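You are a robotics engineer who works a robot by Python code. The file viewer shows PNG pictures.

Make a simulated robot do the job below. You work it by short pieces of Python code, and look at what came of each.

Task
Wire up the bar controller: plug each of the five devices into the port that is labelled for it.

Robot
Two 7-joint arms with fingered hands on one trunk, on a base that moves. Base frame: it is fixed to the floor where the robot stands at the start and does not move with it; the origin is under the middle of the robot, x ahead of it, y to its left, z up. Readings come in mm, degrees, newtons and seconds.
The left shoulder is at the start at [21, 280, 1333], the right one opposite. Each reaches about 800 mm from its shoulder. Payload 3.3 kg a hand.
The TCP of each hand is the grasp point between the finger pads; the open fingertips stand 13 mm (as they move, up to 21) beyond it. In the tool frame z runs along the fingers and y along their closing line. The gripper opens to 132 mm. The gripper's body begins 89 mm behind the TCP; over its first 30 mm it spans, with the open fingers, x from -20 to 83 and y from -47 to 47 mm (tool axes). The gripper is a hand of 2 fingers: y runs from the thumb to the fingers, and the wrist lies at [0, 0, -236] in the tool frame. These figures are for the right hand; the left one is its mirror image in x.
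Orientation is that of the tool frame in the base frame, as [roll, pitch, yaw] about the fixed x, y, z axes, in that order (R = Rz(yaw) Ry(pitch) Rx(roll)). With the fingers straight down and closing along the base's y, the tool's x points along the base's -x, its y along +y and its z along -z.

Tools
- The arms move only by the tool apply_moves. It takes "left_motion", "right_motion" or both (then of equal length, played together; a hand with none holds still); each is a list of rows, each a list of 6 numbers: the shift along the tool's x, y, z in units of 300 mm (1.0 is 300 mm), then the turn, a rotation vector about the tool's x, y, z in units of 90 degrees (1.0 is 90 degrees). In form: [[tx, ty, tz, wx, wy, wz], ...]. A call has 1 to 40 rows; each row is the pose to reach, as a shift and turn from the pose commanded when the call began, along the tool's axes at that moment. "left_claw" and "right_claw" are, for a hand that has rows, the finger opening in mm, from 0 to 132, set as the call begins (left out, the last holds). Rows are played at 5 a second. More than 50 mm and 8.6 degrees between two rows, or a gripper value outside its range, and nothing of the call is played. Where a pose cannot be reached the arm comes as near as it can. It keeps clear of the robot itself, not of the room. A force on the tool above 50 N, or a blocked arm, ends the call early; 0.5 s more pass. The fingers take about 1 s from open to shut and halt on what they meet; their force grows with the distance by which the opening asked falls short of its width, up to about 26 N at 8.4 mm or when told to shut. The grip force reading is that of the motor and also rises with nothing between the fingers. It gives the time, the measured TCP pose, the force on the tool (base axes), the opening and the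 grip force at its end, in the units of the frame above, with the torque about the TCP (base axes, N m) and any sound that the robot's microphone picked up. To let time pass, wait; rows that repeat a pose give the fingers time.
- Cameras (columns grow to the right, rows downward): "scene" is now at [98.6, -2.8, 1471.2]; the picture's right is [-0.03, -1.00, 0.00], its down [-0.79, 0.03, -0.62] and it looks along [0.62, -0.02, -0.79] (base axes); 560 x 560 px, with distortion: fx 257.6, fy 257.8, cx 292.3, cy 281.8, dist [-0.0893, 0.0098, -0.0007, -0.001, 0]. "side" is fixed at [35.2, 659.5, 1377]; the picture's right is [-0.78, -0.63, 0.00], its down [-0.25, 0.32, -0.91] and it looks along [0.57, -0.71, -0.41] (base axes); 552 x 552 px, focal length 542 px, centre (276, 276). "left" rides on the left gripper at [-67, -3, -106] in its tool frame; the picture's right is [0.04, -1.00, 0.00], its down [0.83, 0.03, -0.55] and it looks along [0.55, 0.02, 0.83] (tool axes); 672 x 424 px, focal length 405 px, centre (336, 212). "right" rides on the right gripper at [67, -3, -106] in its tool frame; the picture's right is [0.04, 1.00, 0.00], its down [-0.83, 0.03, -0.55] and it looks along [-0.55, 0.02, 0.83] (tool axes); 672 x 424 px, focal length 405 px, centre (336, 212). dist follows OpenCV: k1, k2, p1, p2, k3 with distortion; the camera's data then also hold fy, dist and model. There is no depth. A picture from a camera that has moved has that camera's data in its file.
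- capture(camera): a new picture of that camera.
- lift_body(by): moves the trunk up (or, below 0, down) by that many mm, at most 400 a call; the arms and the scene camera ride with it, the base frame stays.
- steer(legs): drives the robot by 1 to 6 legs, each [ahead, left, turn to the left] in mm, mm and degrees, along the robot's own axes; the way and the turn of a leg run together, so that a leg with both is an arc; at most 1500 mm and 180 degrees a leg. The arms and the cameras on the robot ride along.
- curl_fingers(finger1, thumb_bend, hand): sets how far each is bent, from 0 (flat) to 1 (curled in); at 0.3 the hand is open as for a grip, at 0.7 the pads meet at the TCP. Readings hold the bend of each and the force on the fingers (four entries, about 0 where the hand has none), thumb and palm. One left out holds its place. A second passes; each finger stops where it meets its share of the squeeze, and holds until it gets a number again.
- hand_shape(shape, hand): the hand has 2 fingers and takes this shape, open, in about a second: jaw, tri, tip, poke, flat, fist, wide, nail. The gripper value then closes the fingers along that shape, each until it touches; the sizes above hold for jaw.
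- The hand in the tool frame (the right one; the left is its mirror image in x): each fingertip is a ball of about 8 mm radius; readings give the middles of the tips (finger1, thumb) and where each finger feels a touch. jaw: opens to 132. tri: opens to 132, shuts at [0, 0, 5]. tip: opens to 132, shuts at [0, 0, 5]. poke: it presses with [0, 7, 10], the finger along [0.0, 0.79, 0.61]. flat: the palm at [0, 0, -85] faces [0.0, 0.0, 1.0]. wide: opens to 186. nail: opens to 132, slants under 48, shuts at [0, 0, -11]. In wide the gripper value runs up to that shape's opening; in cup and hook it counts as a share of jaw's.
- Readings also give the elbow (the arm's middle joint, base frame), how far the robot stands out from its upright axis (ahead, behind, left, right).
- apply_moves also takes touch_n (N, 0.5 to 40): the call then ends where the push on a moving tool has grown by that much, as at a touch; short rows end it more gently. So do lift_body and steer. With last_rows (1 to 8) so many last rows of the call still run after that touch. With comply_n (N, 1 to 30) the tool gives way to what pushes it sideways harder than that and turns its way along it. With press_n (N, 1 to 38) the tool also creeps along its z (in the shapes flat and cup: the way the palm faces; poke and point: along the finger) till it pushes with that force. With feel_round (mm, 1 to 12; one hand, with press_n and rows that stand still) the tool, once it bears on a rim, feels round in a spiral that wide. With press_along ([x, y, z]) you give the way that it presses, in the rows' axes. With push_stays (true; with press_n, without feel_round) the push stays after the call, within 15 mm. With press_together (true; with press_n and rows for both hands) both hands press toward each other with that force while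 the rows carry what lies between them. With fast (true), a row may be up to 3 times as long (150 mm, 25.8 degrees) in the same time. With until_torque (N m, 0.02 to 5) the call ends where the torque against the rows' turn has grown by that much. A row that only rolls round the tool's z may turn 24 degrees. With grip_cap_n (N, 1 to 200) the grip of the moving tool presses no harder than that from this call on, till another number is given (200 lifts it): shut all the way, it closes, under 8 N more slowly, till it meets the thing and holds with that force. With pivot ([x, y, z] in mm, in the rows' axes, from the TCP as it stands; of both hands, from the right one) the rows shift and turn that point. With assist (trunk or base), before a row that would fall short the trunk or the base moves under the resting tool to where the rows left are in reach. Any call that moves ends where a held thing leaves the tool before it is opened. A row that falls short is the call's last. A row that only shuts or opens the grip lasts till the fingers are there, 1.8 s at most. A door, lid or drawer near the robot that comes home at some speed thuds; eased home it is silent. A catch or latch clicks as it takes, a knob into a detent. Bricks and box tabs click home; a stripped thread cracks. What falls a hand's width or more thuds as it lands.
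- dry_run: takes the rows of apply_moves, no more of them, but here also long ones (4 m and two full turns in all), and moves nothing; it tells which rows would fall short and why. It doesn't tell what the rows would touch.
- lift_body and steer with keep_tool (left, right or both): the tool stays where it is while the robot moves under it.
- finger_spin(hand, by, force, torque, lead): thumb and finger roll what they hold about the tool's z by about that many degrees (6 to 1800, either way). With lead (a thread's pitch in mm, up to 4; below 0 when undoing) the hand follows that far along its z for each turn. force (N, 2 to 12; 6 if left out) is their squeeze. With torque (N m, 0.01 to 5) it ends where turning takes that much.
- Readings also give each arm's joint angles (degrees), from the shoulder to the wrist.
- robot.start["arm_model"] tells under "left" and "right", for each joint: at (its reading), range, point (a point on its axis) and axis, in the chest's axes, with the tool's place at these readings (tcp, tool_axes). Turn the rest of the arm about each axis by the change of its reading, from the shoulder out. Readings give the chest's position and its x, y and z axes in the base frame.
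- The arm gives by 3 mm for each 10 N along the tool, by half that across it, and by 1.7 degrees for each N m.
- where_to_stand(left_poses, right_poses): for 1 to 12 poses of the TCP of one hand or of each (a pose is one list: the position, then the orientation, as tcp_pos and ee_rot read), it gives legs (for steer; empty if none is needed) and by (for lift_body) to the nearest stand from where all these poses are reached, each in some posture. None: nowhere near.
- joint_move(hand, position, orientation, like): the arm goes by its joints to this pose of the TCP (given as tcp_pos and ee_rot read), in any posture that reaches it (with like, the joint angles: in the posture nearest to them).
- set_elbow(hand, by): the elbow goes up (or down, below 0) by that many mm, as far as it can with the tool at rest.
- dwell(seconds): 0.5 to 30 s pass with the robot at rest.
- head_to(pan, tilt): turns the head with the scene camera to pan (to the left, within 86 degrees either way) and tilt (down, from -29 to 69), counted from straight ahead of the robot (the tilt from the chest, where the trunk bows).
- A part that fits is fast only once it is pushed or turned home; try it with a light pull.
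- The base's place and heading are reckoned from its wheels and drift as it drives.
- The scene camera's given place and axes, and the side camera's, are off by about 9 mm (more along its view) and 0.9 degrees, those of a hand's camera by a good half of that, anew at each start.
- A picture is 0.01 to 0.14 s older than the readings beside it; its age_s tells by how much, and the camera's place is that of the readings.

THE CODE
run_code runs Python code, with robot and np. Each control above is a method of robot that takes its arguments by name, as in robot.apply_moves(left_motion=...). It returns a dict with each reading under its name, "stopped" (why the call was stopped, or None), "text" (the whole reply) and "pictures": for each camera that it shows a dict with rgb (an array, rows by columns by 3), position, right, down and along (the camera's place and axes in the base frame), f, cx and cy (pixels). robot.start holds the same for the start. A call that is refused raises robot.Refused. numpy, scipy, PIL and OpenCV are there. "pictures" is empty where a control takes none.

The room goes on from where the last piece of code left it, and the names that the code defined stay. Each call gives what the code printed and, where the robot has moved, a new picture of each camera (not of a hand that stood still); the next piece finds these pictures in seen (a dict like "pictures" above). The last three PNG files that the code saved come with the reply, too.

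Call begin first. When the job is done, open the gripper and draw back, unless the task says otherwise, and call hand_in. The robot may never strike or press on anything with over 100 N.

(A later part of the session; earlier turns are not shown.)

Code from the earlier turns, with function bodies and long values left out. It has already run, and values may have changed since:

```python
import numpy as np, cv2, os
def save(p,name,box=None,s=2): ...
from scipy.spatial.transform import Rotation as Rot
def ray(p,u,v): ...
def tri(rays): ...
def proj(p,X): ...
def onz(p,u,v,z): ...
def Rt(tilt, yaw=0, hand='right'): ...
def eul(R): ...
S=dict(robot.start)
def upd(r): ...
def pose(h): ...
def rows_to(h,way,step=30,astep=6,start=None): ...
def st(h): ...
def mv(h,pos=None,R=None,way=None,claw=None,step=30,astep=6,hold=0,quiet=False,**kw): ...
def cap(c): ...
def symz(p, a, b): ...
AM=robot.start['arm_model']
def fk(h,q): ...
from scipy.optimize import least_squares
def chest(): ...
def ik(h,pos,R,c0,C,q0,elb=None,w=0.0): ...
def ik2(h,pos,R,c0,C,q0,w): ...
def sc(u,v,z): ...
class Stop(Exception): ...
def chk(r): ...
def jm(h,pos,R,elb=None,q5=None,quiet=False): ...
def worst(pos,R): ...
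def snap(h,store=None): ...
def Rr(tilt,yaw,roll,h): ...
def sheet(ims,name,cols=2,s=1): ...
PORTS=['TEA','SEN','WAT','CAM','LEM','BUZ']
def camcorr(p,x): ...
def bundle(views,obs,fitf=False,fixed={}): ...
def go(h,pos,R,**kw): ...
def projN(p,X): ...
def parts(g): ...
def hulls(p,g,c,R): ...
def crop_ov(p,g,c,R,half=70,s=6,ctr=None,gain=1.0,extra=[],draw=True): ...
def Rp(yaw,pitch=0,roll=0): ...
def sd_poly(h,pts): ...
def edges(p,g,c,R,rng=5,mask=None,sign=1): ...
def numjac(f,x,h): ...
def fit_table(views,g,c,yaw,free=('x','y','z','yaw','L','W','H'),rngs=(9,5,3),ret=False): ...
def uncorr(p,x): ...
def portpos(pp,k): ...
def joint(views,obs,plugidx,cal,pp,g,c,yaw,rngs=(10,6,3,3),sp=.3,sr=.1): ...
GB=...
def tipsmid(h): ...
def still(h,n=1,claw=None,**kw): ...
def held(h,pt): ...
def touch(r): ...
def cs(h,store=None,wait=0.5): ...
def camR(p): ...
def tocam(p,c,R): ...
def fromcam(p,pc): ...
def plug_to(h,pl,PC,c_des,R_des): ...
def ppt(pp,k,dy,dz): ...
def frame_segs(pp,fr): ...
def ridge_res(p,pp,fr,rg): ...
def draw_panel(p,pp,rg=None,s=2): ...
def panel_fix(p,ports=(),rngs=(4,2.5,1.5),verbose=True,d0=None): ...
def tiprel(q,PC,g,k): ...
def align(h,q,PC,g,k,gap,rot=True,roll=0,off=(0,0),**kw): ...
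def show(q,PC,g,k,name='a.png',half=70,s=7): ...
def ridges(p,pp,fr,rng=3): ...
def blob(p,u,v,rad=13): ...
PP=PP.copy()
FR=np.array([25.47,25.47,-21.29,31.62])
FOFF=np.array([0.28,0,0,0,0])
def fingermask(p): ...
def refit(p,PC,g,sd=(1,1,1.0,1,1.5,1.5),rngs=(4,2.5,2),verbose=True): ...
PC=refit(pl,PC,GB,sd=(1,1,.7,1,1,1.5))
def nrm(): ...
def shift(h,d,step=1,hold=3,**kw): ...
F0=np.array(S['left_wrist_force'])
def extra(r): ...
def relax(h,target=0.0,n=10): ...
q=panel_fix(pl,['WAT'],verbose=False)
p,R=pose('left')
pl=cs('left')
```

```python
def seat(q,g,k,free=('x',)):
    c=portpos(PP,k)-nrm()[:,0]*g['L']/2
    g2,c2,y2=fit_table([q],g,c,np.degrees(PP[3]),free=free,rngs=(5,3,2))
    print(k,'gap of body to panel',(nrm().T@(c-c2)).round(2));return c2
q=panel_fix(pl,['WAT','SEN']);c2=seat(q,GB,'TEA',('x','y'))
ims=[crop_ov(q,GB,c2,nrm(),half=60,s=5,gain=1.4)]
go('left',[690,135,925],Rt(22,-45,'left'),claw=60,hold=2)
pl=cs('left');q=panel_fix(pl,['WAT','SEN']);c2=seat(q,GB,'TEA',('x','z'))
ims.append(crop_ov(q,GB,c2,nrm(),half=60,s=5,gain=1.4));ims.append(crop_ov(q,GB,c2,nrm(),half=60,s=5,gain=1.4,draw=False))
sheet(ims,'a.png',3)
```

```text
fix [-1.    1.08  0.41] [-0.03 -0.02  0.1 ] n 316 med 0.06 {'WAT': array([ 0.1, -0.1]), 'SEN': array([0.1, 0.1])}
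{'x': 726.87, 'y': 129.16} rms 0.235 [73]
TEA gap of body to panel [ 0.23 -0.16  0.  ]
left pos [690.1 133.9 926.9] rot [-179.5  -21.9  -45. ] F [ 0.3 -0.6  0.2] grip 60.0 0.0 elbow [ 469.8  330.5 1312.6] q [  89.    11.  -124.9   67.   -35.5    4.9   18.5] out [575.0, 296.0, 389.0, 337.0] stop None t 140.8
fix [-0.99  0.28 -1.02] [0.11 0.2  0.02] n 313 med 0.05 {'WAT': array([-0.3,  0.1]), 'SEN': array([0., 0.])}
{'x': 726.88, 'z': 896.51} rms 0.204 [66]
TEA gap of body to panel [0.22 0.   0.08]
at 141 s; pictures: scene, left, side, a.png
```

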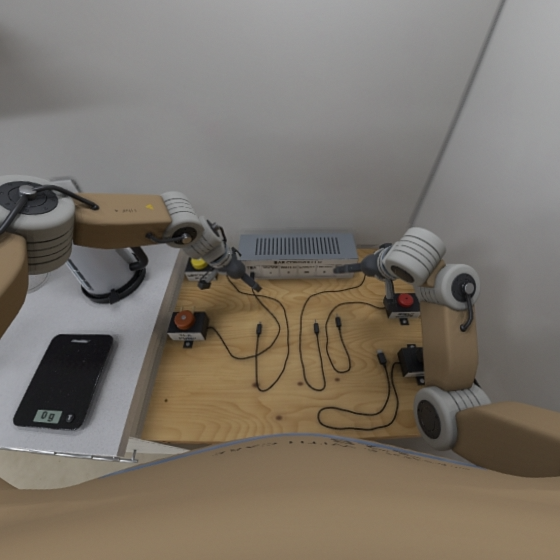

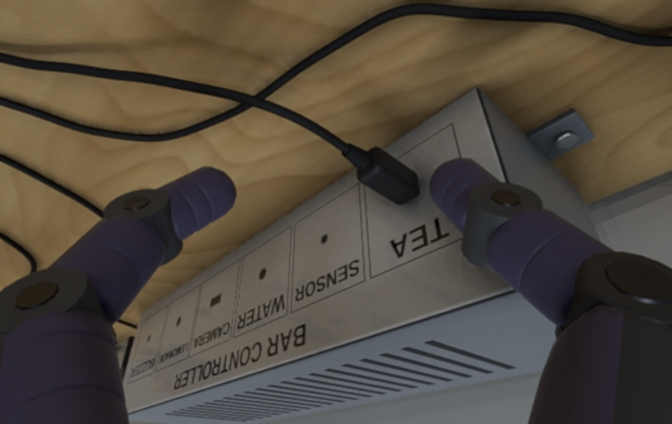

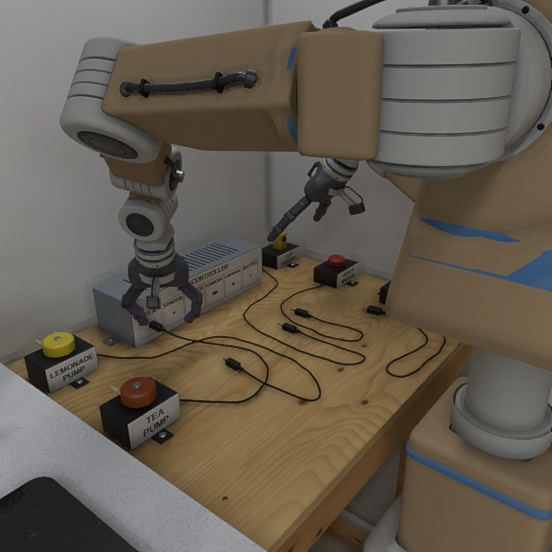

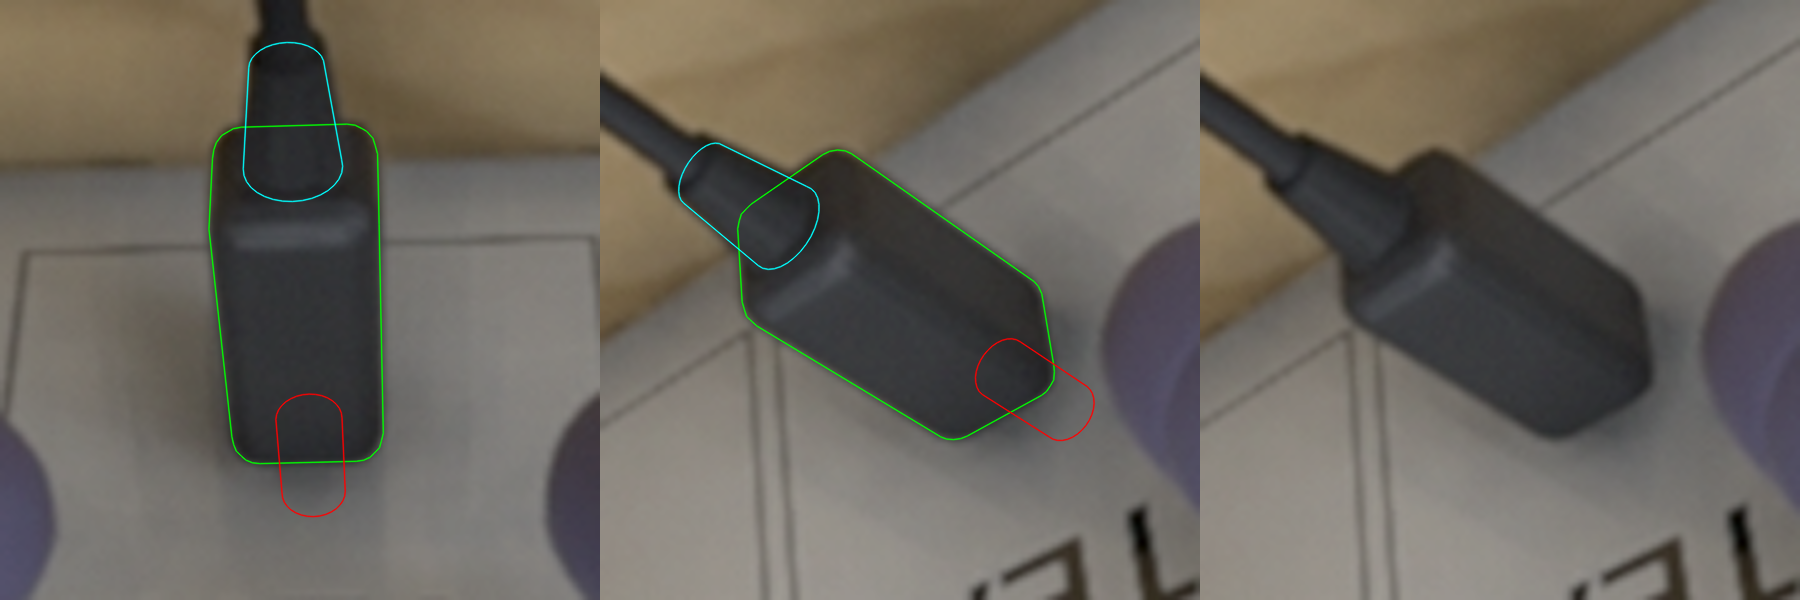

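```python
TT=[('sen',[565,-45,876],10),('SEN',[725,74,902],0),('lem',[570,105,876],0),('LEM',[725,-89,902],0),('buz',[582,-105,876],10),('BUZ',[725,-143,902],0),('cam',[474,-198,876],15),('CAM',[725,-35,902],0)]
lo,hi=np.array(AM['left']['range']).T
def bestik(pos,R,c0,C,seeds):
    pc=C.T@(np.array(pos)-c0);Rc=C.T@R;best=[]
    for q0 in seeds:
        def f(q):
            a,b,c=fk('left',q)
            return np.concatenate([a-pc,200*Rot.from_matrix(b.T@Rc).as_rotvec(),0.3*np.exp(-(q-lo)/8),0.3*np.exp(-(hi-q)/8),1e-4*(q-q0)])
        s=least_squares(f,q0,bounds=(lo+1,hi-1),max_nfev=60);q=s.x
        best.append((np.linalg.norm(s.fun[:6]),min((q-lo).min(),(hi-q).min()),q,C@fk('left',q)[2][3]+c0))
    return best
for hd,bx,by,zc in [(-25,150,10,1332),(-35,150,10,1332),(-45,150,0,1332),(-45,150,0,1260),(-55,140,0,1300)]:
    C_=Rp(hd);c0_=np.array([bx,by,zc]);print('heading',hd,zc)
    for nm,pos,yaw in TT:
        b=bestik(pos,Rt(20,yaw,'left'),c0_,C_,[np.array([80,0,-120,70,-40,-10,60.]),np.array([25,0,-30,80,0,-80,-50.])])
        print('  ',nm,*[f"| e{e:.0f} m{m:.0f} {np.round(q)} el{np.round(el)}" for e,m,q,el in b])
```

```text
heading -25 1332
   sen | e0 m17 [  82.   -6. -125.   79.  -66.  -18.  123.] el[ 517.   90. 1280.] | e0 m17 [ 24.   4. -50.  88.   5. -98. -13.] el[ 405.  198. 1073.]
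   SEN | e0 m27 [  86.   25. -120.   77.  -54.  -17.   78.] el[ 573.  236. 1298.] | e0 m26 [ 24.   7. -12.  84.   1. -89. -56.] el[ 425.  225. 1079.]
   lem | e0 m21 [  82.   26. -125.  112.  -63.  -40.  111.] el[ 570.  242. 1278.] | e0 m21 [ -1.  19. -27. 115.   3. -94. -38.] el[ 337.  324. 1053.]
   LEM | e2 m1 [  76.  -18. -146.   17.  -50.   22.   83.] el[ 474.   53. 1246.] | e0 m17 [ 49.  -6. -30.  42. -11. -76. -27.] el[ 475.  117. 1162.]
   buz | e0 m9 [  73.  -14. -111.   49.  -71.  -21.  101.] el[ 480.   59. 1246.] | e0 m17 [ 33.  -6. -47.  68.  -9. -92.  -2.] el[ 416.  136. 1102.]
   BUZ | e26 m1 [  76.  -21. -146.   16.  -47.   19.   86.] el[ 462.   43. 1245.] | e11 m4 [ 61. -19. -28.  12.  -0. -60. -34.] el[ 466.   56. 1225.]
   cam | e14 m1 [ 35. -22. -59.  54. -10. -91.  19.] el[ 374.   70. 1127.] | e14 m1 [ 35. -22. -59.  54. -10. -91.  19.] el[ 374.   70. 1127.]
   CAM | e0 m25 [  82.    2. -120.   48.  -57.   -6.   77.] el[ 538.  124. 1279.] | e0 m23 [ 38.   0. -25.  62.  -7. -83. -36.] el[ 460.  163. 1120.]
heading -35 1332
   sen | e0 m17 [  85.    3. -128.   93.  -67.  -21.  137.] el[ 558.   59. 1290.] | e0 m12 [  17.   12.  -44.   99.    1. -103.   -5.] el[ 433.  204. 1063.]
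   SEN | e0 m26 [  87.   42. -121.   93.  -55.  -24.   85.] el[ 615.  240. 1305.] | e0 m22 [ 13.  12.  -4.  97.  11. -93. -63.] el[ 432.  228. 1061.]
   lem | e0 m17 [  80.   34. -129.  122.  -67.  -46.  124.] el[ 610.  208. 1274.] | e0 m20 [-11.  28. -25. 124.  15. -94. -37.] el[ 375.  346. 1069.]
   LEM | e0 m25 [  83.    8. -121.   55.  -59.   -8.   86.] el[ 570.   79. 1285.] | e0 m27 [ 35.   4. -23.  67.  -2. -87. -34.] el[ 484.  128. 1110.]
   buz | e0 m17 [  82.   -4. -124.   72.  -67.  -15.  125.] el[ 532.   32. 1277.] | e0 m16 [ 26.   3. -46.  83.   6. -99.  -8.] el[ 443.  144. 1080.]
   BUZ | e0 m11 [  77.  -12. -136.   20.  -56.   14.   83.] el[ 499.   11. 1251.] | e0 m22 [ 47.  -1. -28.  47. -14. -80. -18.] el[ 501.   83. 1152.]
   cam | e0 m3 [ 40. -20. -46.  49. -52. -94.  59.] el[ 409.   26. 1141.] | e0 m7 [ 33. -16. -56.  61.  -3. -98.  17.] el[ 397.   51. 1114.]
   CAM | e0 m26 [  85.   20. -121.   72.  -58.  -14.   90.] el[ 598.  132. 1297.] | e0 m24 [ 27.   8. -18.  80.   2. -91. -42.] el[ 470.  168. 1087.]
heading -45 1332
   sen | e0 m15 [  85.   13. -131.  107.  -69.  -26.  151.] el[ 595.   17. 1292.] | e0 m10 [   7.   20.  -36.  112.    0. -105.    1.] el[ 458.  207. 1058.]
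   SEN | e0 m27 [  85.   60. -120.  106.  -56.  -31.   88.] el[ 646.  242. 1304.] | e0 m20 [ -0.  13.  11. 109.  13. -95. -67.] el[ 428.  216. 1050.]
   lem | e0 m13 [  76.   44. -132.  131.  -71.  -55.  136.] el[ 643.  167. 1262.] | e0 m12 [-22.  42. -31. 132.  38. -90. -37.] el[ 445.  360. 1113.]
   LEM | e0 m24 [  86.   28. -121.   79.  -60.  -17.   98.] el[ 629.   77. 1301.] | e0 m21 [ 22.  13. -16.  86.   9. -94. -42.] el[ 495.  131. 1079.]
   buz | e0 m16 [  84.    9. -126.   91.  -68.  -19.  140.] el[ 579.   -2. 1288.] | e0 m11 [  17.   13.  -38.   98.    0. -104.   -1.] el[ 467.  147. 1064.]
   BUZ | e0 m24 [  85.   16. -122.   63.  -60.  -10.   96.] el[ 602.   27. 1293.] | e0 m24 [ 31.   8. -21.  73.   8. -91. -37.] el[ 505.   87. 1099.]
   cam | e0 m5 [  78.  -18. -122.   62.  -76.   -9.  145.] el[ 463.  -78. 1264.] | e0 m9 [  27.   -5.  -55.   78.    4. -106.   17.] el[ 431.   49. 1085.]
   CAM | e0 m25 [  87.   38. -121.   90.  -59.  -23.   98.] el[ 645.  128. 1305.] | e0 m19 [ 14.  14.  -6.  96.   3. -96. -43.] el[ 476.  168. 1065.]
heading -45 1260
   sen | e0 m13 [ 100.   13. -131.  119.  -70.  -17.  159.] el[ 593.   14. 1293.] | e17 m1 [   6.   19.  -31.  124.   -0. -114.   -4.] el[458. 206. 986.]
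   SEN | e0 m17 [ 103.   62. -127.  115.  -67.  -25.   96.] el[ 644.  252. 1281.] | e0 m5 [   6.   12.   18.  119.    0. -110.  -63.] el[448. 193. 982.]
   lem | e11 m1 [  99.   36. -146.  143.  -68.  -43.  148.] el[ 645.  123. 1276.] | e8 m1 [ -24.   16.    3.  143.   -0. -107.  -39.] el[354. 306. 994.]
   LEM | e0 m20 [  99.   29. -126.   89.  -64.  -10.  105.] el[ 632.   84. 1289.] | e0 m8 [  26.   12.  -11.   95.    0. -107.  -39.] el[ 507.  118. 1017.]
   buz | e0 m17 [  99.    8. -130.  103.  -67.  -10.  149.] el[ 578.   -6. 1292.] | e12 m1 [  18.   12.  -34.  109.    0. -114.   -5.] el[472. 140. 995.]
   BUZ | e0 m20 [  97.   18. -125.   74.  -64.   -4.  102.] el[ 609.   35. 1281.] | e0 m11 [  35.    9.  -17.   83.    1. -104.  -34.] el[ 517.   80. 1039.]
   cam | e0 m5 [  94.  -18. -123.   78.  -75.    3.  155.] el[ 472.  -83. 1266.] | e21 m1 [  28.   -4.  -51.   89.    0. -114.   17.] el[ 438.   46. 1016.]
   CAM | e0 m19 [ 101.   39. -126.  100.  -65.  -16.  105.] el[ 646.  135. 1291.] | e0 m6 [  19.   14.   -3.  105.    0. -109.  -45.] el[ 491.  151. 1002.]
heading -55 1300
   sen | e0 m7 [  90.   24. -133.  123.  -73.  -28.  165.] el[ 618.  -21. 1284.] | e0 m3 [  -4.   24.  -23.  125.   -0. -112.    1.] el[ 471.  202. 1028.]
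   SEN | e0 m21 [  89.   81. -119.  118.  -63.  -34.   89.] el[ 652.  251. 1286.] | e0 m13 [  -8.   14.   24.  120.   23. -102.  -77.] el[ 438.  206. 1020.]
   lem | e2 m1 [  82.   46. -146.  143.  -75.  -61.  158.] el[ 661.   90. 1248.] | e0 m1 [-40.  52. -22. 143.  43. -89. -27.] el[ 502.  357. 1138.]
   LEM | e0 m20 [  94.   45. -124.   96.  -64.  -20.  106.] el[ 662.   73. 1299.] | e0 m12 [  13.   16.    1.  102.    0. -103.  -39.] el[ 499.  121. 1035.]
   buz | e0 m15 [  92.   20. -131.  109.  -69.  -20.  154.] el[ 606.  -38. 1292.] | e0 m3 [   8.   18.  -26.  113.    0. -112.   -0.] el[ 482.  141. 1027.]
   BUZ | e0 m21 [  92.   35. -124.   84.  -63.  -14.  106.] el[ 644.   24. 1297.] | e0 m14 [  22.   15.   -7.   92.    1. -101.  -33.] el[ 515.   83. 1050.]
   cam | e0 m8 [  89.   -7. -126.   86.  -74.   -4.  164.] el[ 497. -120. 1279.] | e11 m1 [  22.    5.  -46.   96.    0. -114.   22.] el[ 454.   45. 1037.]
   CAM | e0 m20 [  94.   56. -124.  106.  -64.  -25.  104.] el[ 671.  127. 1298.] | e0 m11 [   5.   15.   11.  110.    1. -104.  -46.] el[ 476.  152. 1025.]
at 141 s; pictures: none, as the robot has not moved
```

```python
p,R=pose('left')
go('left',None,None,way=[(p+[-15,0,50],R),([600,150,1030],Rt(22,-10,'left'))],claw=30)
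r=upd(robot.steer(legs=[[-200,0,0]]));print(r['stopped'],S['robot x, y, heading']);chk(r)
r=upd(robot.steer(legs=[[-160,150,0]]));print(r['stopped'],S['robot x, y, heading']);chk(r)
st('left');st('right')
c0,C=chest()
qa=np.array(S['right_joint angles'],float)
QH=[np.array([-20,5,-5,115,-20,-85,-60.]),np.array([-20,4,0,25,0,-10,-80.])]
for qb in QH:
    for t in np.linspace(0,1,5):
        a,b,c=fk('right',qa+(qb-qa)*t);print((C@a+c0).round(),(C@c[3]+c0).round(),(C@(a+b@[83,0,-100])+c0).round())
    qa=qb
```

```text
left pos [ 601.6  151.4 1029.2] rot [179.5 -22.  -10.2] F [-0.1 -0.8  0.1] grip 30.2 0.1 elbow [ 461.7  355.4 1386.8] q [ 103.7   17.  -113.   107.3  -63.5  -14.9   78.7] out [498.0, 296.0, 402.0, 338.0] stop None t 143.4
None [-40.7, 23.4, -0.4]
None [-206.6, 169.5, -0.3]
left pos [ 238.3  304.2 1028.4] rot [179.6 -22.  -10.4] F [0.3 0.3 0.6] grip 30.2 0.1 elbow [ 104.8  510.  1390.4] q [ 103.6   17.  -113.   107.2  -63.5  -14.9   78.5] out [498.0, 300.0, 403.0, 337.0] stop None t 147.2
right pos [ 277.1  -16.6 1019.8] rot [-179.9   35.1  179.8] F [ 0.   0.4 -0.9] grip 132.1 0.1 elbow [ -61.4  -76.1 1072. ] q [ 19.9  -6.4  -3.  111.2 -49.9 -99.  -39.5] out [498.0, 300.0, 403.0, 337.0] stop None t 147.2
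[ 274.  -17. 1022.] [ -61.  -74. 1072.] [ 148.  -17. 1056.]
[227. -30. 955.] [-108.  -88. 1053.] [ 106.  -29. 1005.]
[171. -44. 897.] [-158. -101. 1043.] [ 58. -42. 960.]
[109. -60. 848.] [-209. -115. 1043.] [  3. -57. 923.]
[ 40. -79. 810.] [-259. -129. 1053.] [-57. -73. 895.]
[ 40. -79. 810.] [-259. -129. 1053.] [-57. -73. 895.]
[  3. -83. 707.] [-259. -128. 1052.] [-88. -80. 800.]
[ -69. -102.  621.] [-259. -128. 1052.] [-153.  -95.  720.]
[-169. -130.  564.] [-259. -127. 1052.] [-247. -116.  667.]
[-287. -160.  548.] [-259. -126. 1052.] [-359. -140.  654.]
at 147 s; pictures: scene, right, left, side
```

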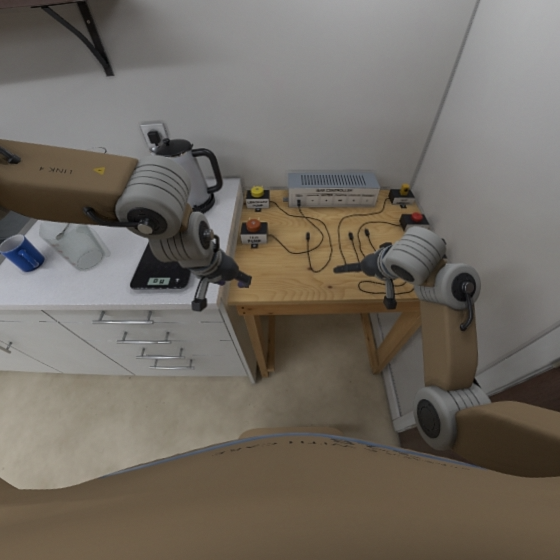

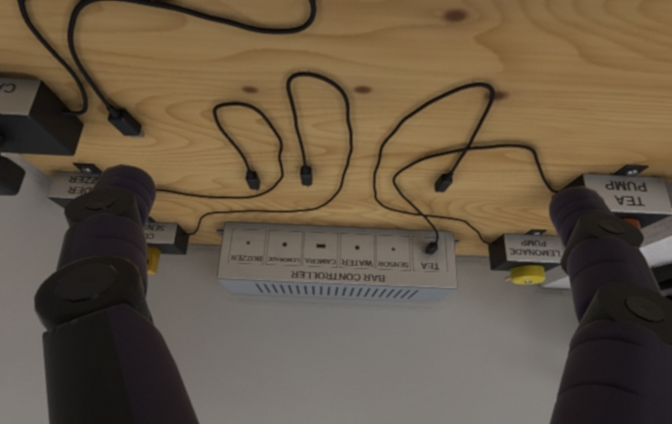

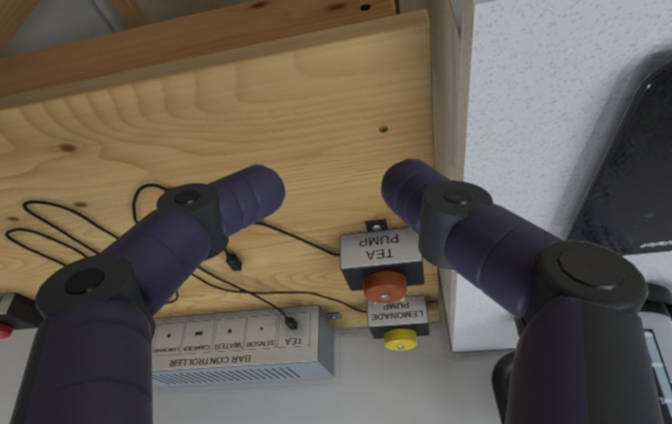

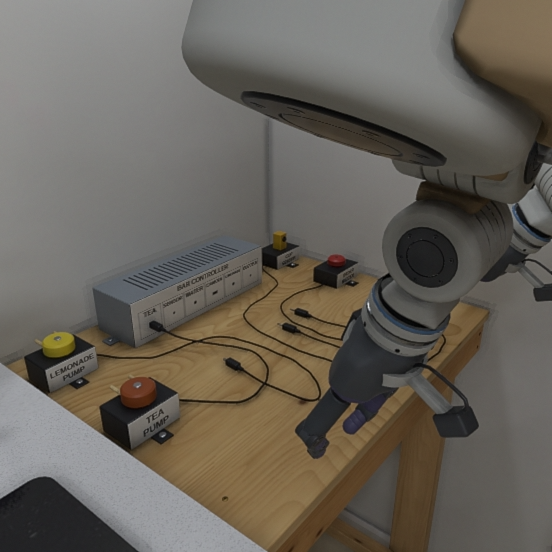

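```python
r=upd(robot.steer(legs=[[-80,0,0]]));chk(r)
chk(still('right',1,claw=25))
c0,C=chest()
def jq(h,q):
    c0,C=chest();a,b,c=fk(h,q)
    r=upd(robot.joint_move(hand=h,position=[float(v) for v in C@a+c0],orientation=[float(v) for v in eul(C@b)],like=[float(v) for v in q]));st(h);return chk(r)
jq('right',QH[0])
jq('right',np.array([-25,4,0,35,0,-15,-80.]))
```

```text
right pos [ 196.1  -16.5 1020.2] rot [-179.9   35.   179.8] F [-0.1  0.4 -0.3] grip 23.1 0.0 elbow [-141.2  -74.3 1072.2] q [ 20.   -6.4  -3.  111.1 -49.9 -99.  -39.5] out [499.0, 299.0, 402.0, 337.0] stop None t 151.4
right pos [-39.7 -78.6 811.8] rot [179.7   9.4 176.1] F [0.4 0.4 0.6] grip 24.1 0.0 elbow [-343.2 -129.7 1054.1] q [-20.3   5.3  -4.8 115.8 -22.8 -85.1 -57.1] out [461.0, 299.0, 401.0, 355.0] stop None t 153.1
right pos [-369.6 -158.4  557.5] rot [-175.7   -4.6  170.8] F [0.7 0.  0.8] grip 24.1 0.1 elbow [-372.1 -132.1 1063.3] q [-26.3   5.1  -3.2  37.3   0.1 -15.9 -76.6] out [460.0, 299.0, 401.0, 394.0] stop None t 155.9
at 156 s; pictures: scene, right, left, side
```

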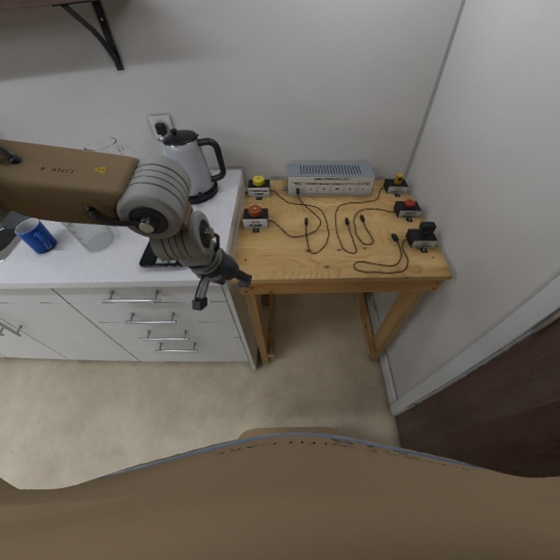

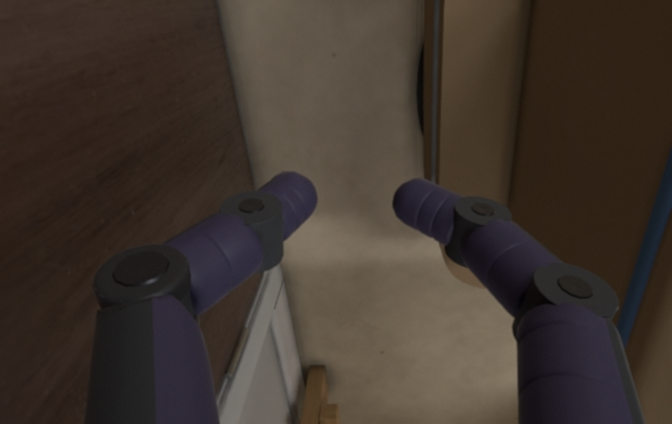

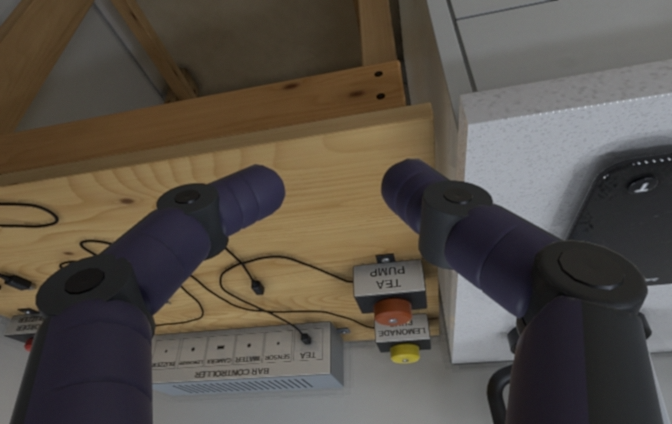

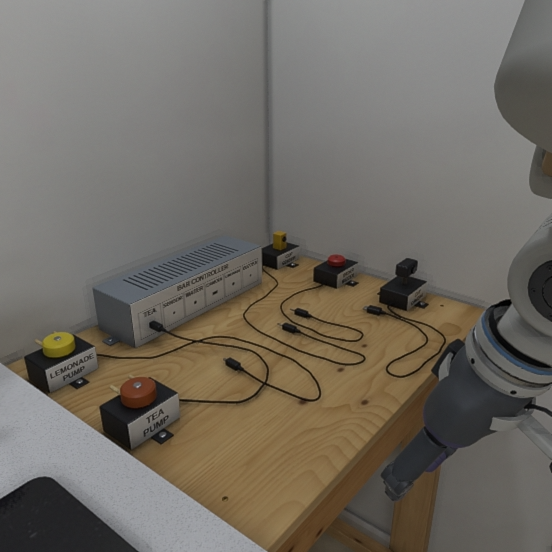

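```python
r=upd(robot.steer(legs=[[0,0,-42]]));chk(r);print(S['robot x, y, heading'])
def basepose():
    c0,C=chest();hd=np.degrees(np.arctan2(C[1,0],C[0,0]));return c0[:2]-5*np.array([np.cos(np.radians(hd)),np.sin(np.radians(hd))]),hd
def drive_to(x_,y_,**kw):
    b,hd=basepose();d=Rp(hd).T@np.array([x_-b[0],y_-b[1],0])
    r=upd(robot.steer(legs=[[float(d[0]),float(d[1]),0]],**kw));print(r['stopped'],basepose(),S['robot x, y, heading']);return chk(r)
b,hd=basepose();print(b,hd)
go('left',np.r_[b,0]+[440,-40,1020],Rt(20,-10,'left'))
drive_to(-100,10)
drive_to(40,10)
r=upd(robot.head_to(pan=40,tilt=55))
st('left')
```

```text
[-284.7, 172.6, -42.4]
[-285.59  174.98] -42.471025966018836
left pos [ 152.1  134.9 1018.7] rot [179.9 -19.9  -9.7] F [-0.1  0.7  0.6] grip 30.2 0.0 elbow [ 182.2  260.9 1413.9] q [ 110.6   24.3 -123.8  131.   -73.3  -15.8  135.6] out [380.0, 287.0, 447.0, 393.0] stop None t 160.3
None (array([-101.28,    8.69]), np.float64(-42.65757199935539)) [-99.9, 10.1, -42.7]
None (array([43.73,  7.49]), np.float64(-42.694169116687235)) [44.3, 7.4, -42.6]
left pos [ 482.   -34.7 1019.7] rot [180.  -19.8 -10.1] F [-0.5  0.   0.6] grip 30.2 0.0 elbow [ 511.2   93.1 1413.5] q [ 110.6   24.3 -123.7  130.9  -73.3  -15.7  135.5] out [380.0, 285.0, 447.0, 393.0] stop None t 165.8
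at 166 s; pictures: scene, right, left, side
```

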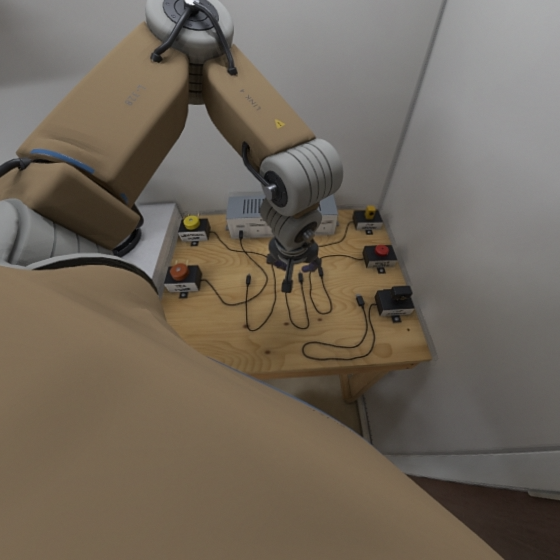

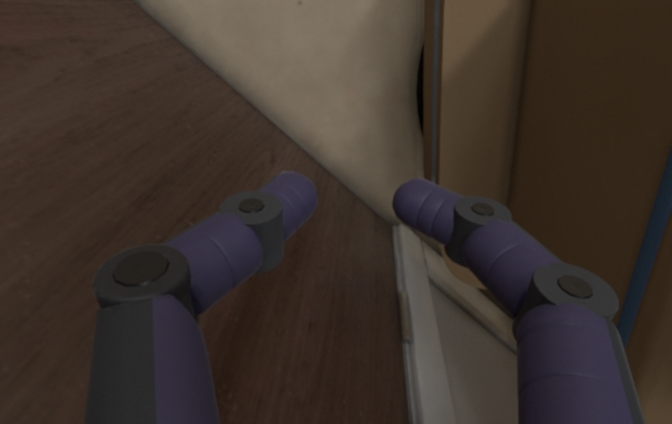

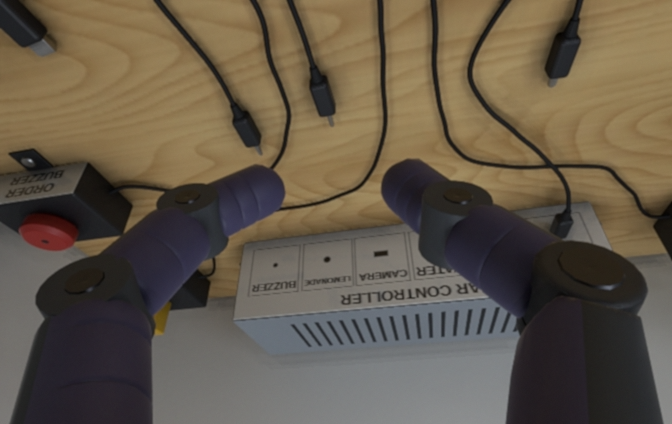

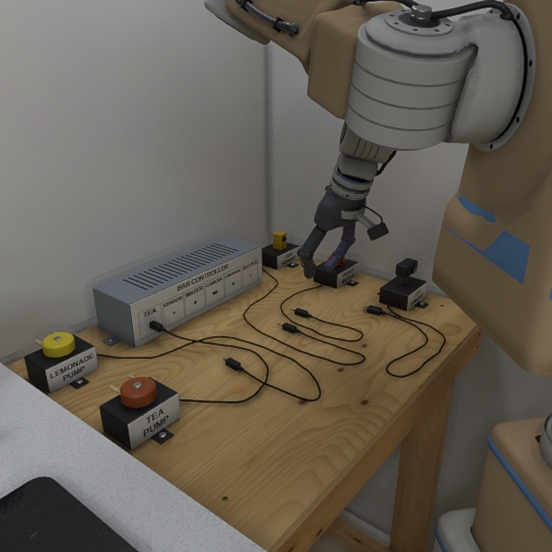

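```python
pl=cs('left')
def reloc(p,ob):
    # move the panel model PP (x,y,z,yaw) to fit port pixels, then refine with the frames
    global PP
    ob={k:blob(p,*v,rad=7) for k,v in ob.items()}
    def f(d): return np.concatenate([(proj(p,portpos(PP+np.r_[d,0],k))-ob[k])/.3 for k in ob]+[d/np.array([30,30,1.,.02])])
    d=least_squares(f,np.zeros(4),x_scale=[1,1,1,.01]).x;PP=PP+np.r_[d,0];tot=d.copy()
    for rng in(3,1.5):
        rg=ridges(p,PP+FOFF,FR,rng)
        d=least_squares(lambda d:np.concatenate([ridge_res(p,PP+FOFF+np.r_[d,0],FR,rg)]+[(proj(p,portpos(PP+np.r_[d,0],k))-ob[k]) for k in ob]),np.zeros(4),loss='soft_l1',f_scale=.3,x_scale=[1,1,1,.01]).x;PP=PP+np.r_[d,0];tot+=d
    print('panel moved by',tot[:3],np.degrees(tot[3]),'now',PP[:3],np.degrees(PP[3]),len(rg))
PPstart=PP.copy()
reloc(pl,{'BUZ':(276,265),'LEM':(327,259)})
pr=cap('right');save(pr,'a.png',(300,100,672,424),3)
print('skirt corner',onz(pr,397,224,0),'base',onz(pr,447,262,232),onz(pr,460,280,232),onz(pr,478,286,232))
```

```text
panel moved by [-2.72 -7.1  -0.31] -0.3057275679358324 now [737.16 -14.24 896.28] -0.612419888577072 127
skirt corner [  32.7  -383.07    0.  ] base [  12.52 -292.18  232.  ] [  46.39 -299.63  232.  ] [  70.56 -289.75  232.  ]
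at 166 s; pictures: scene, side, a.png
```

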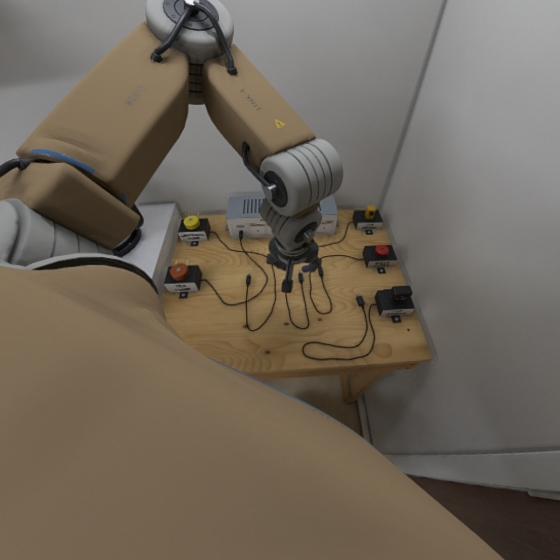

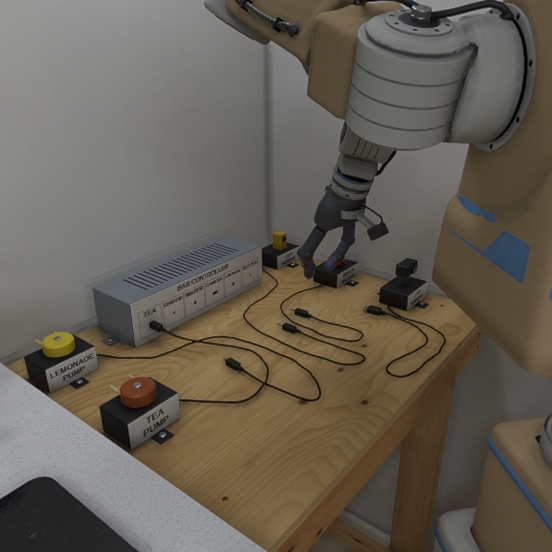

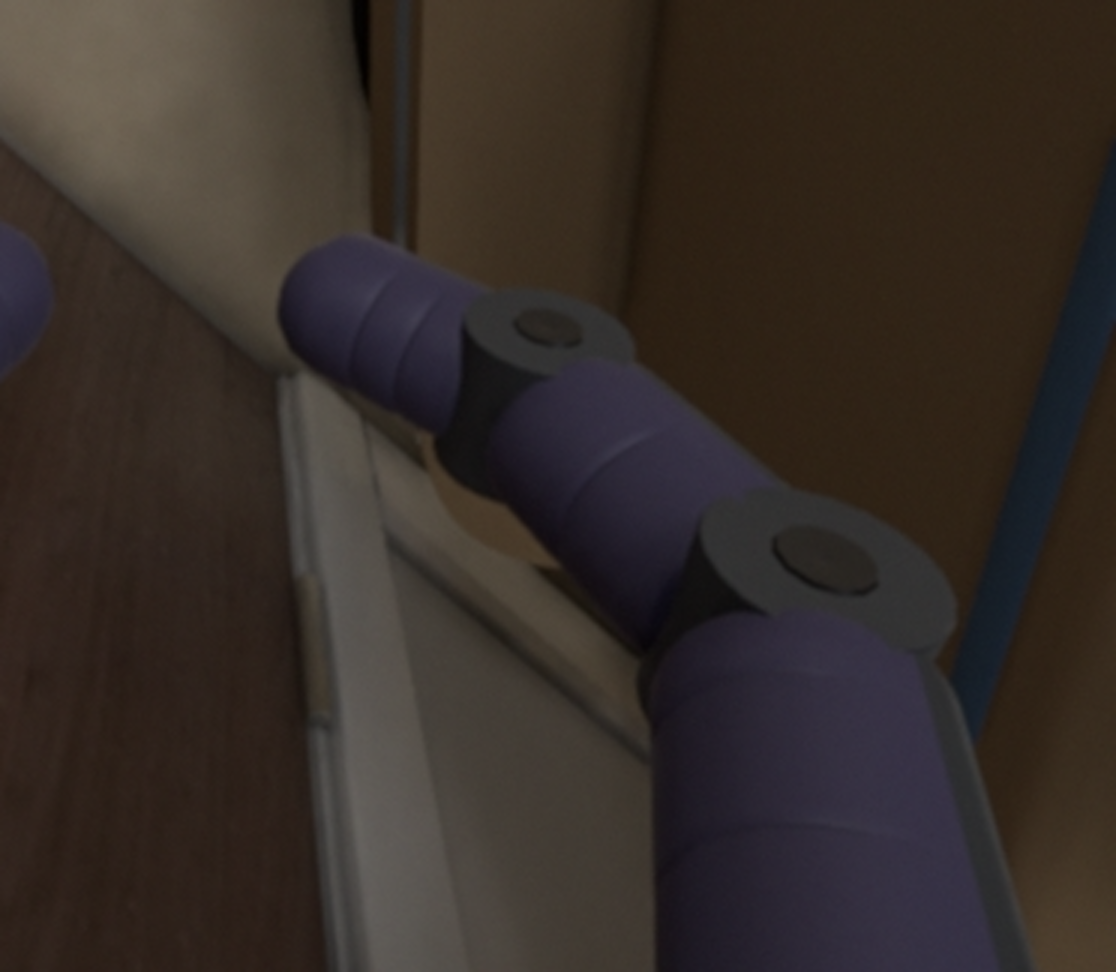

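```python
drive_to(140,0,touch_n=10)
pl=cs('left');st('left')
save(pl,'a.png',None,2)
for k in PORTS:print(k,proj(pl,portpos(PP,k)))
```

```text
None (array([142.03,  -0.91]), np.float64(-42.706151224265625)) [141.9, -4.6, -42.7]
left pos [ 581.2  -43.3 1020.1] rot [180.  -19.8 -10.1] F [ 0.1 -0.2  0.1] grip 30.2 0.0 elbow [ 609.1   84.7 1412.9] q [ 110.6   24.3 -123.7  130.9  -73.3  -15.7  135.5] out [380.0, 296.0, 447.0, 393.0] stop None t 169.3
TEA [601.57 161.68]
SEN [522.46 172.35]
WAT [447.79 182.43]
CAM [377.21 191.95]
LEM [310.38 200.97]
BUZ [247.02 209.52]
at 169 s; pictures: scene, right, left, side, a.png
```

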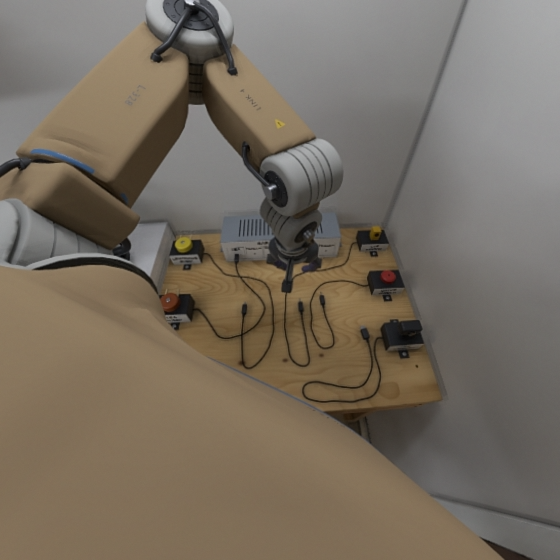

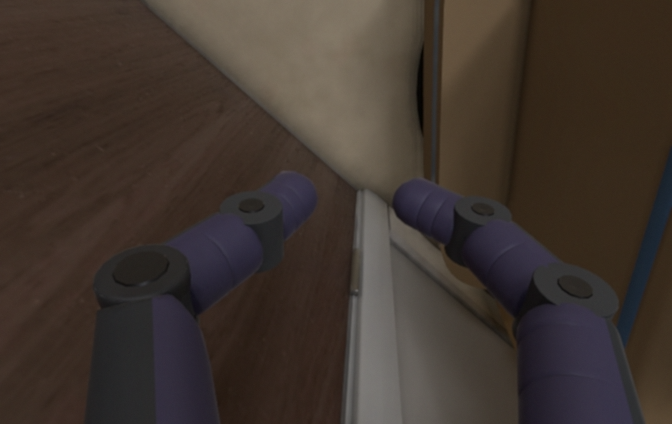

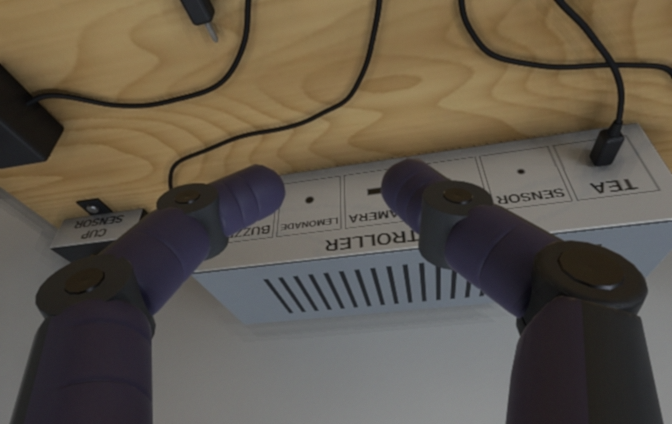

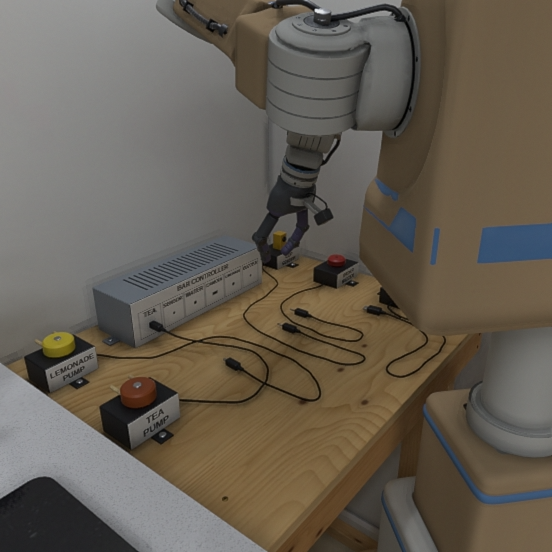

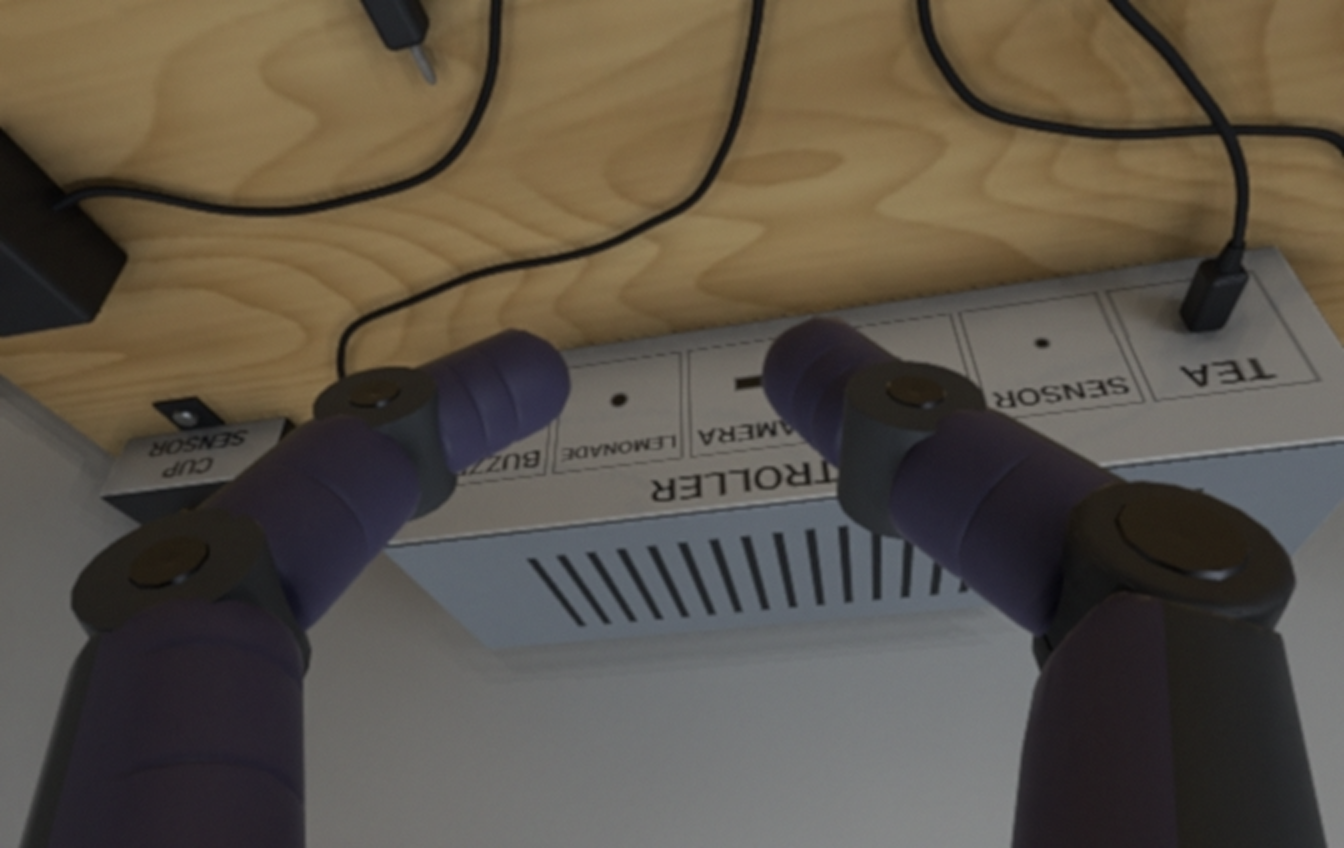

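```python
reloc(pl,{'SEN':(521,171),'LEM':(309,200)})
SV=[]
go('left',[572,-55,905],Rt(20,5,'left'),claw=60,hold=1);cs('left',SV)
go('left',[570,-62,897],Rt(25,-60,'left'),hold=1);cs('left',SV)
go('left',[580,-55,900],Rt(8,-15,'left'),hold=1);cs('left',SV)
sheet([p['rgb'] for p in SV],'a.png',2)
```

```text
panel moved by [-0.04 -0.66 -0.89] -0.06758759071252111 now [737.12 -14.9  895.38] -0.680007479289593 221
left pos [571.5 -54.3 904.6] rot [-179.9  -20.     4.8] F [ 0.5 -0.6  0.2] grip 59.5 0.0 elbow [ 593.6   26.3 1319.2] q [  91.    13.8 -129.4  109.6  -68.7  -24.   144.3] out [399.0, 296.0, 393.0, 394.0] stop None t 171.4
left pos [570.3 -63.5 896.7] rot [179.9 -25.4 -59.7] F [-0.8 -0.1 -1.1] grip 59.7 0.1 elbow [ 636.2  183.2 1279.6] q [  80.4   45.7 -122.9  120.6  -36.   -43.8   40.1] out [382.0, 296.0, 544.0, 393.0] stop None t 175.0
left pos [580.5 -55.1 900.9] rot [-179.8   -7.7  -15.2] F [ 0.5 -0.8  0.2] grip 59.7 0.1 elbow [ 630.1  117.2 1287.3] q [  82.9   32.5 -112.3  105.8  -67.7  -20.5   99.9] out [398.0, 296.0, 483.0, 393.0] stop None t 177.5
at 178 s; pictures: scene, left, side, a.png
```

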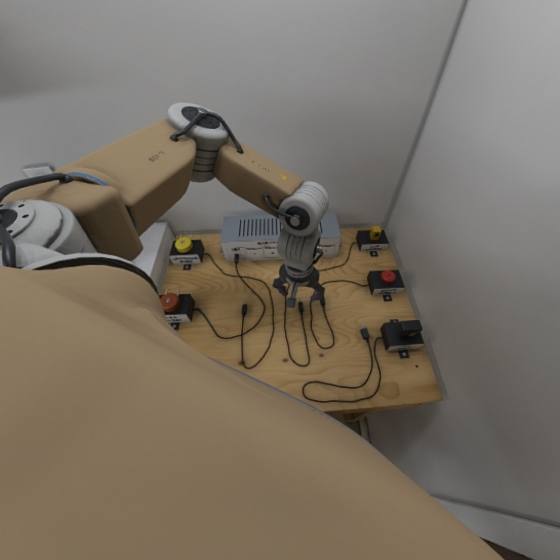

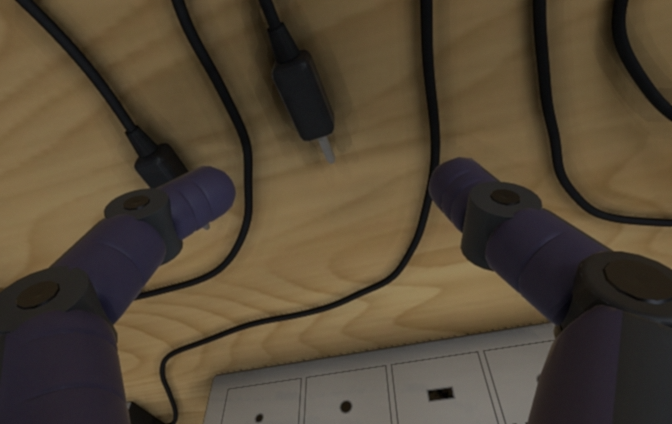

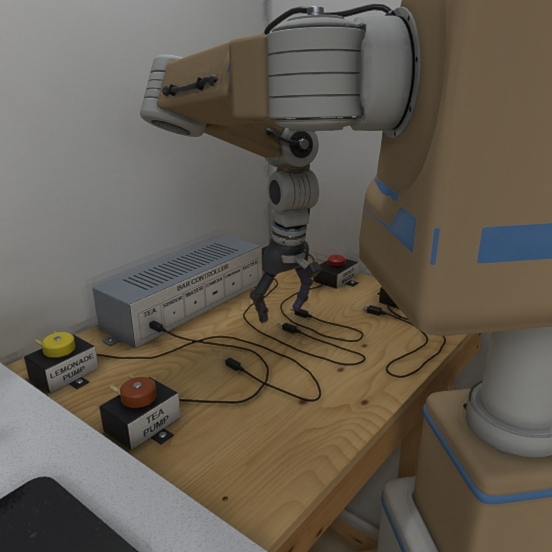

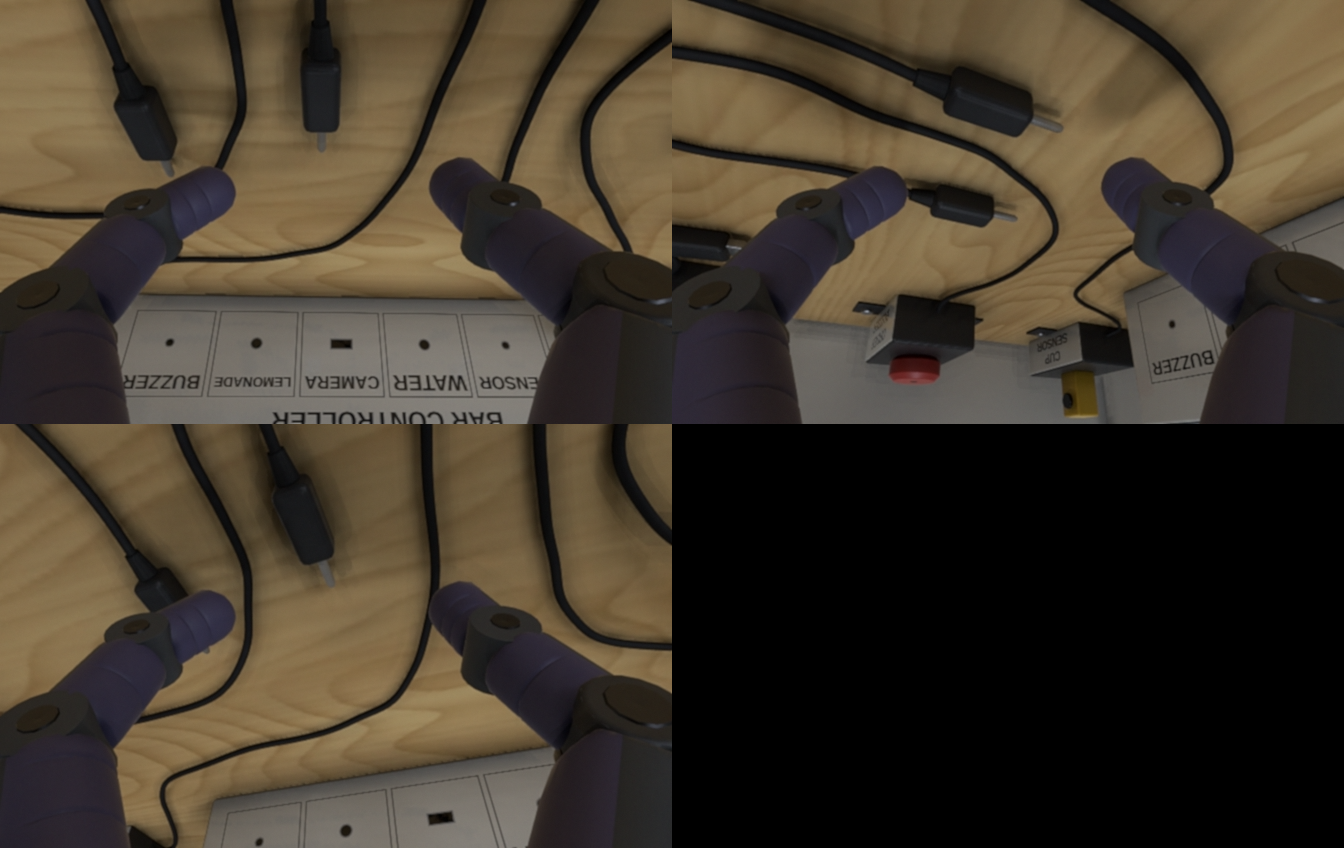

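```python
SVq=[panel_fix(SV[0],['LEM','WAT','BUZ']),panel_fix(SV[1],['BUZ']),panel_fix(SV[2],['LEM'])]
ZT=PP[2]-33.6
GJ=dict(GB);GJ.update(rt=1.75,Lt=14)
c=onz(SVq[0],321,92,ZT+6);print(c)
g,cs_,ys=fit_table(SVq,GJ,c,5,free=('x','y','z','yaw','L','W','H'));print(ZT+6)
sheet([crop_ov(p,g,cs_,Rp(ys),gain=1.5,s=4,half=85) for p in SVq]+[cv2.resize((255*(SV[0]['rgb'][314:374,311:371]/255.)**.6).astype(np.uint8),(680,680),interpolation=cv2.INTER_CUBIC)],'a.png')
```

```text
fix [ 0.33 -1.73  1.35] [ 0.01 -0.04 -0.03] n 469 med 0.04 {'LEM': array([ 0. , -0.1]), 'WAT': array([-0. , -0.1]), 'BUZ': array([ 0.1, -0.1])}
fix [-1.21 -0.99  1.08] [ 0.07 -0.   -0.05] n 97 med 0.03 {'BUZ': array([ 0. , -0.1])}
fix [-1.05 -1.54  0.54] [0.13 0.03 0.06] n 207 med 0.04 {'LEM': array([ 0. , -0.1])}
[561.31 -58.37 867.78]
{'x': 561.63, 'y': -58.22, 'z': 867.73, 'yaw': 1.45, 'L': 27.06, 'W': 12.42, 'H': 11.9} rms 0.369 [92, 102, 96]
867.7847128040951
at 178 s; pictures: a.png
```

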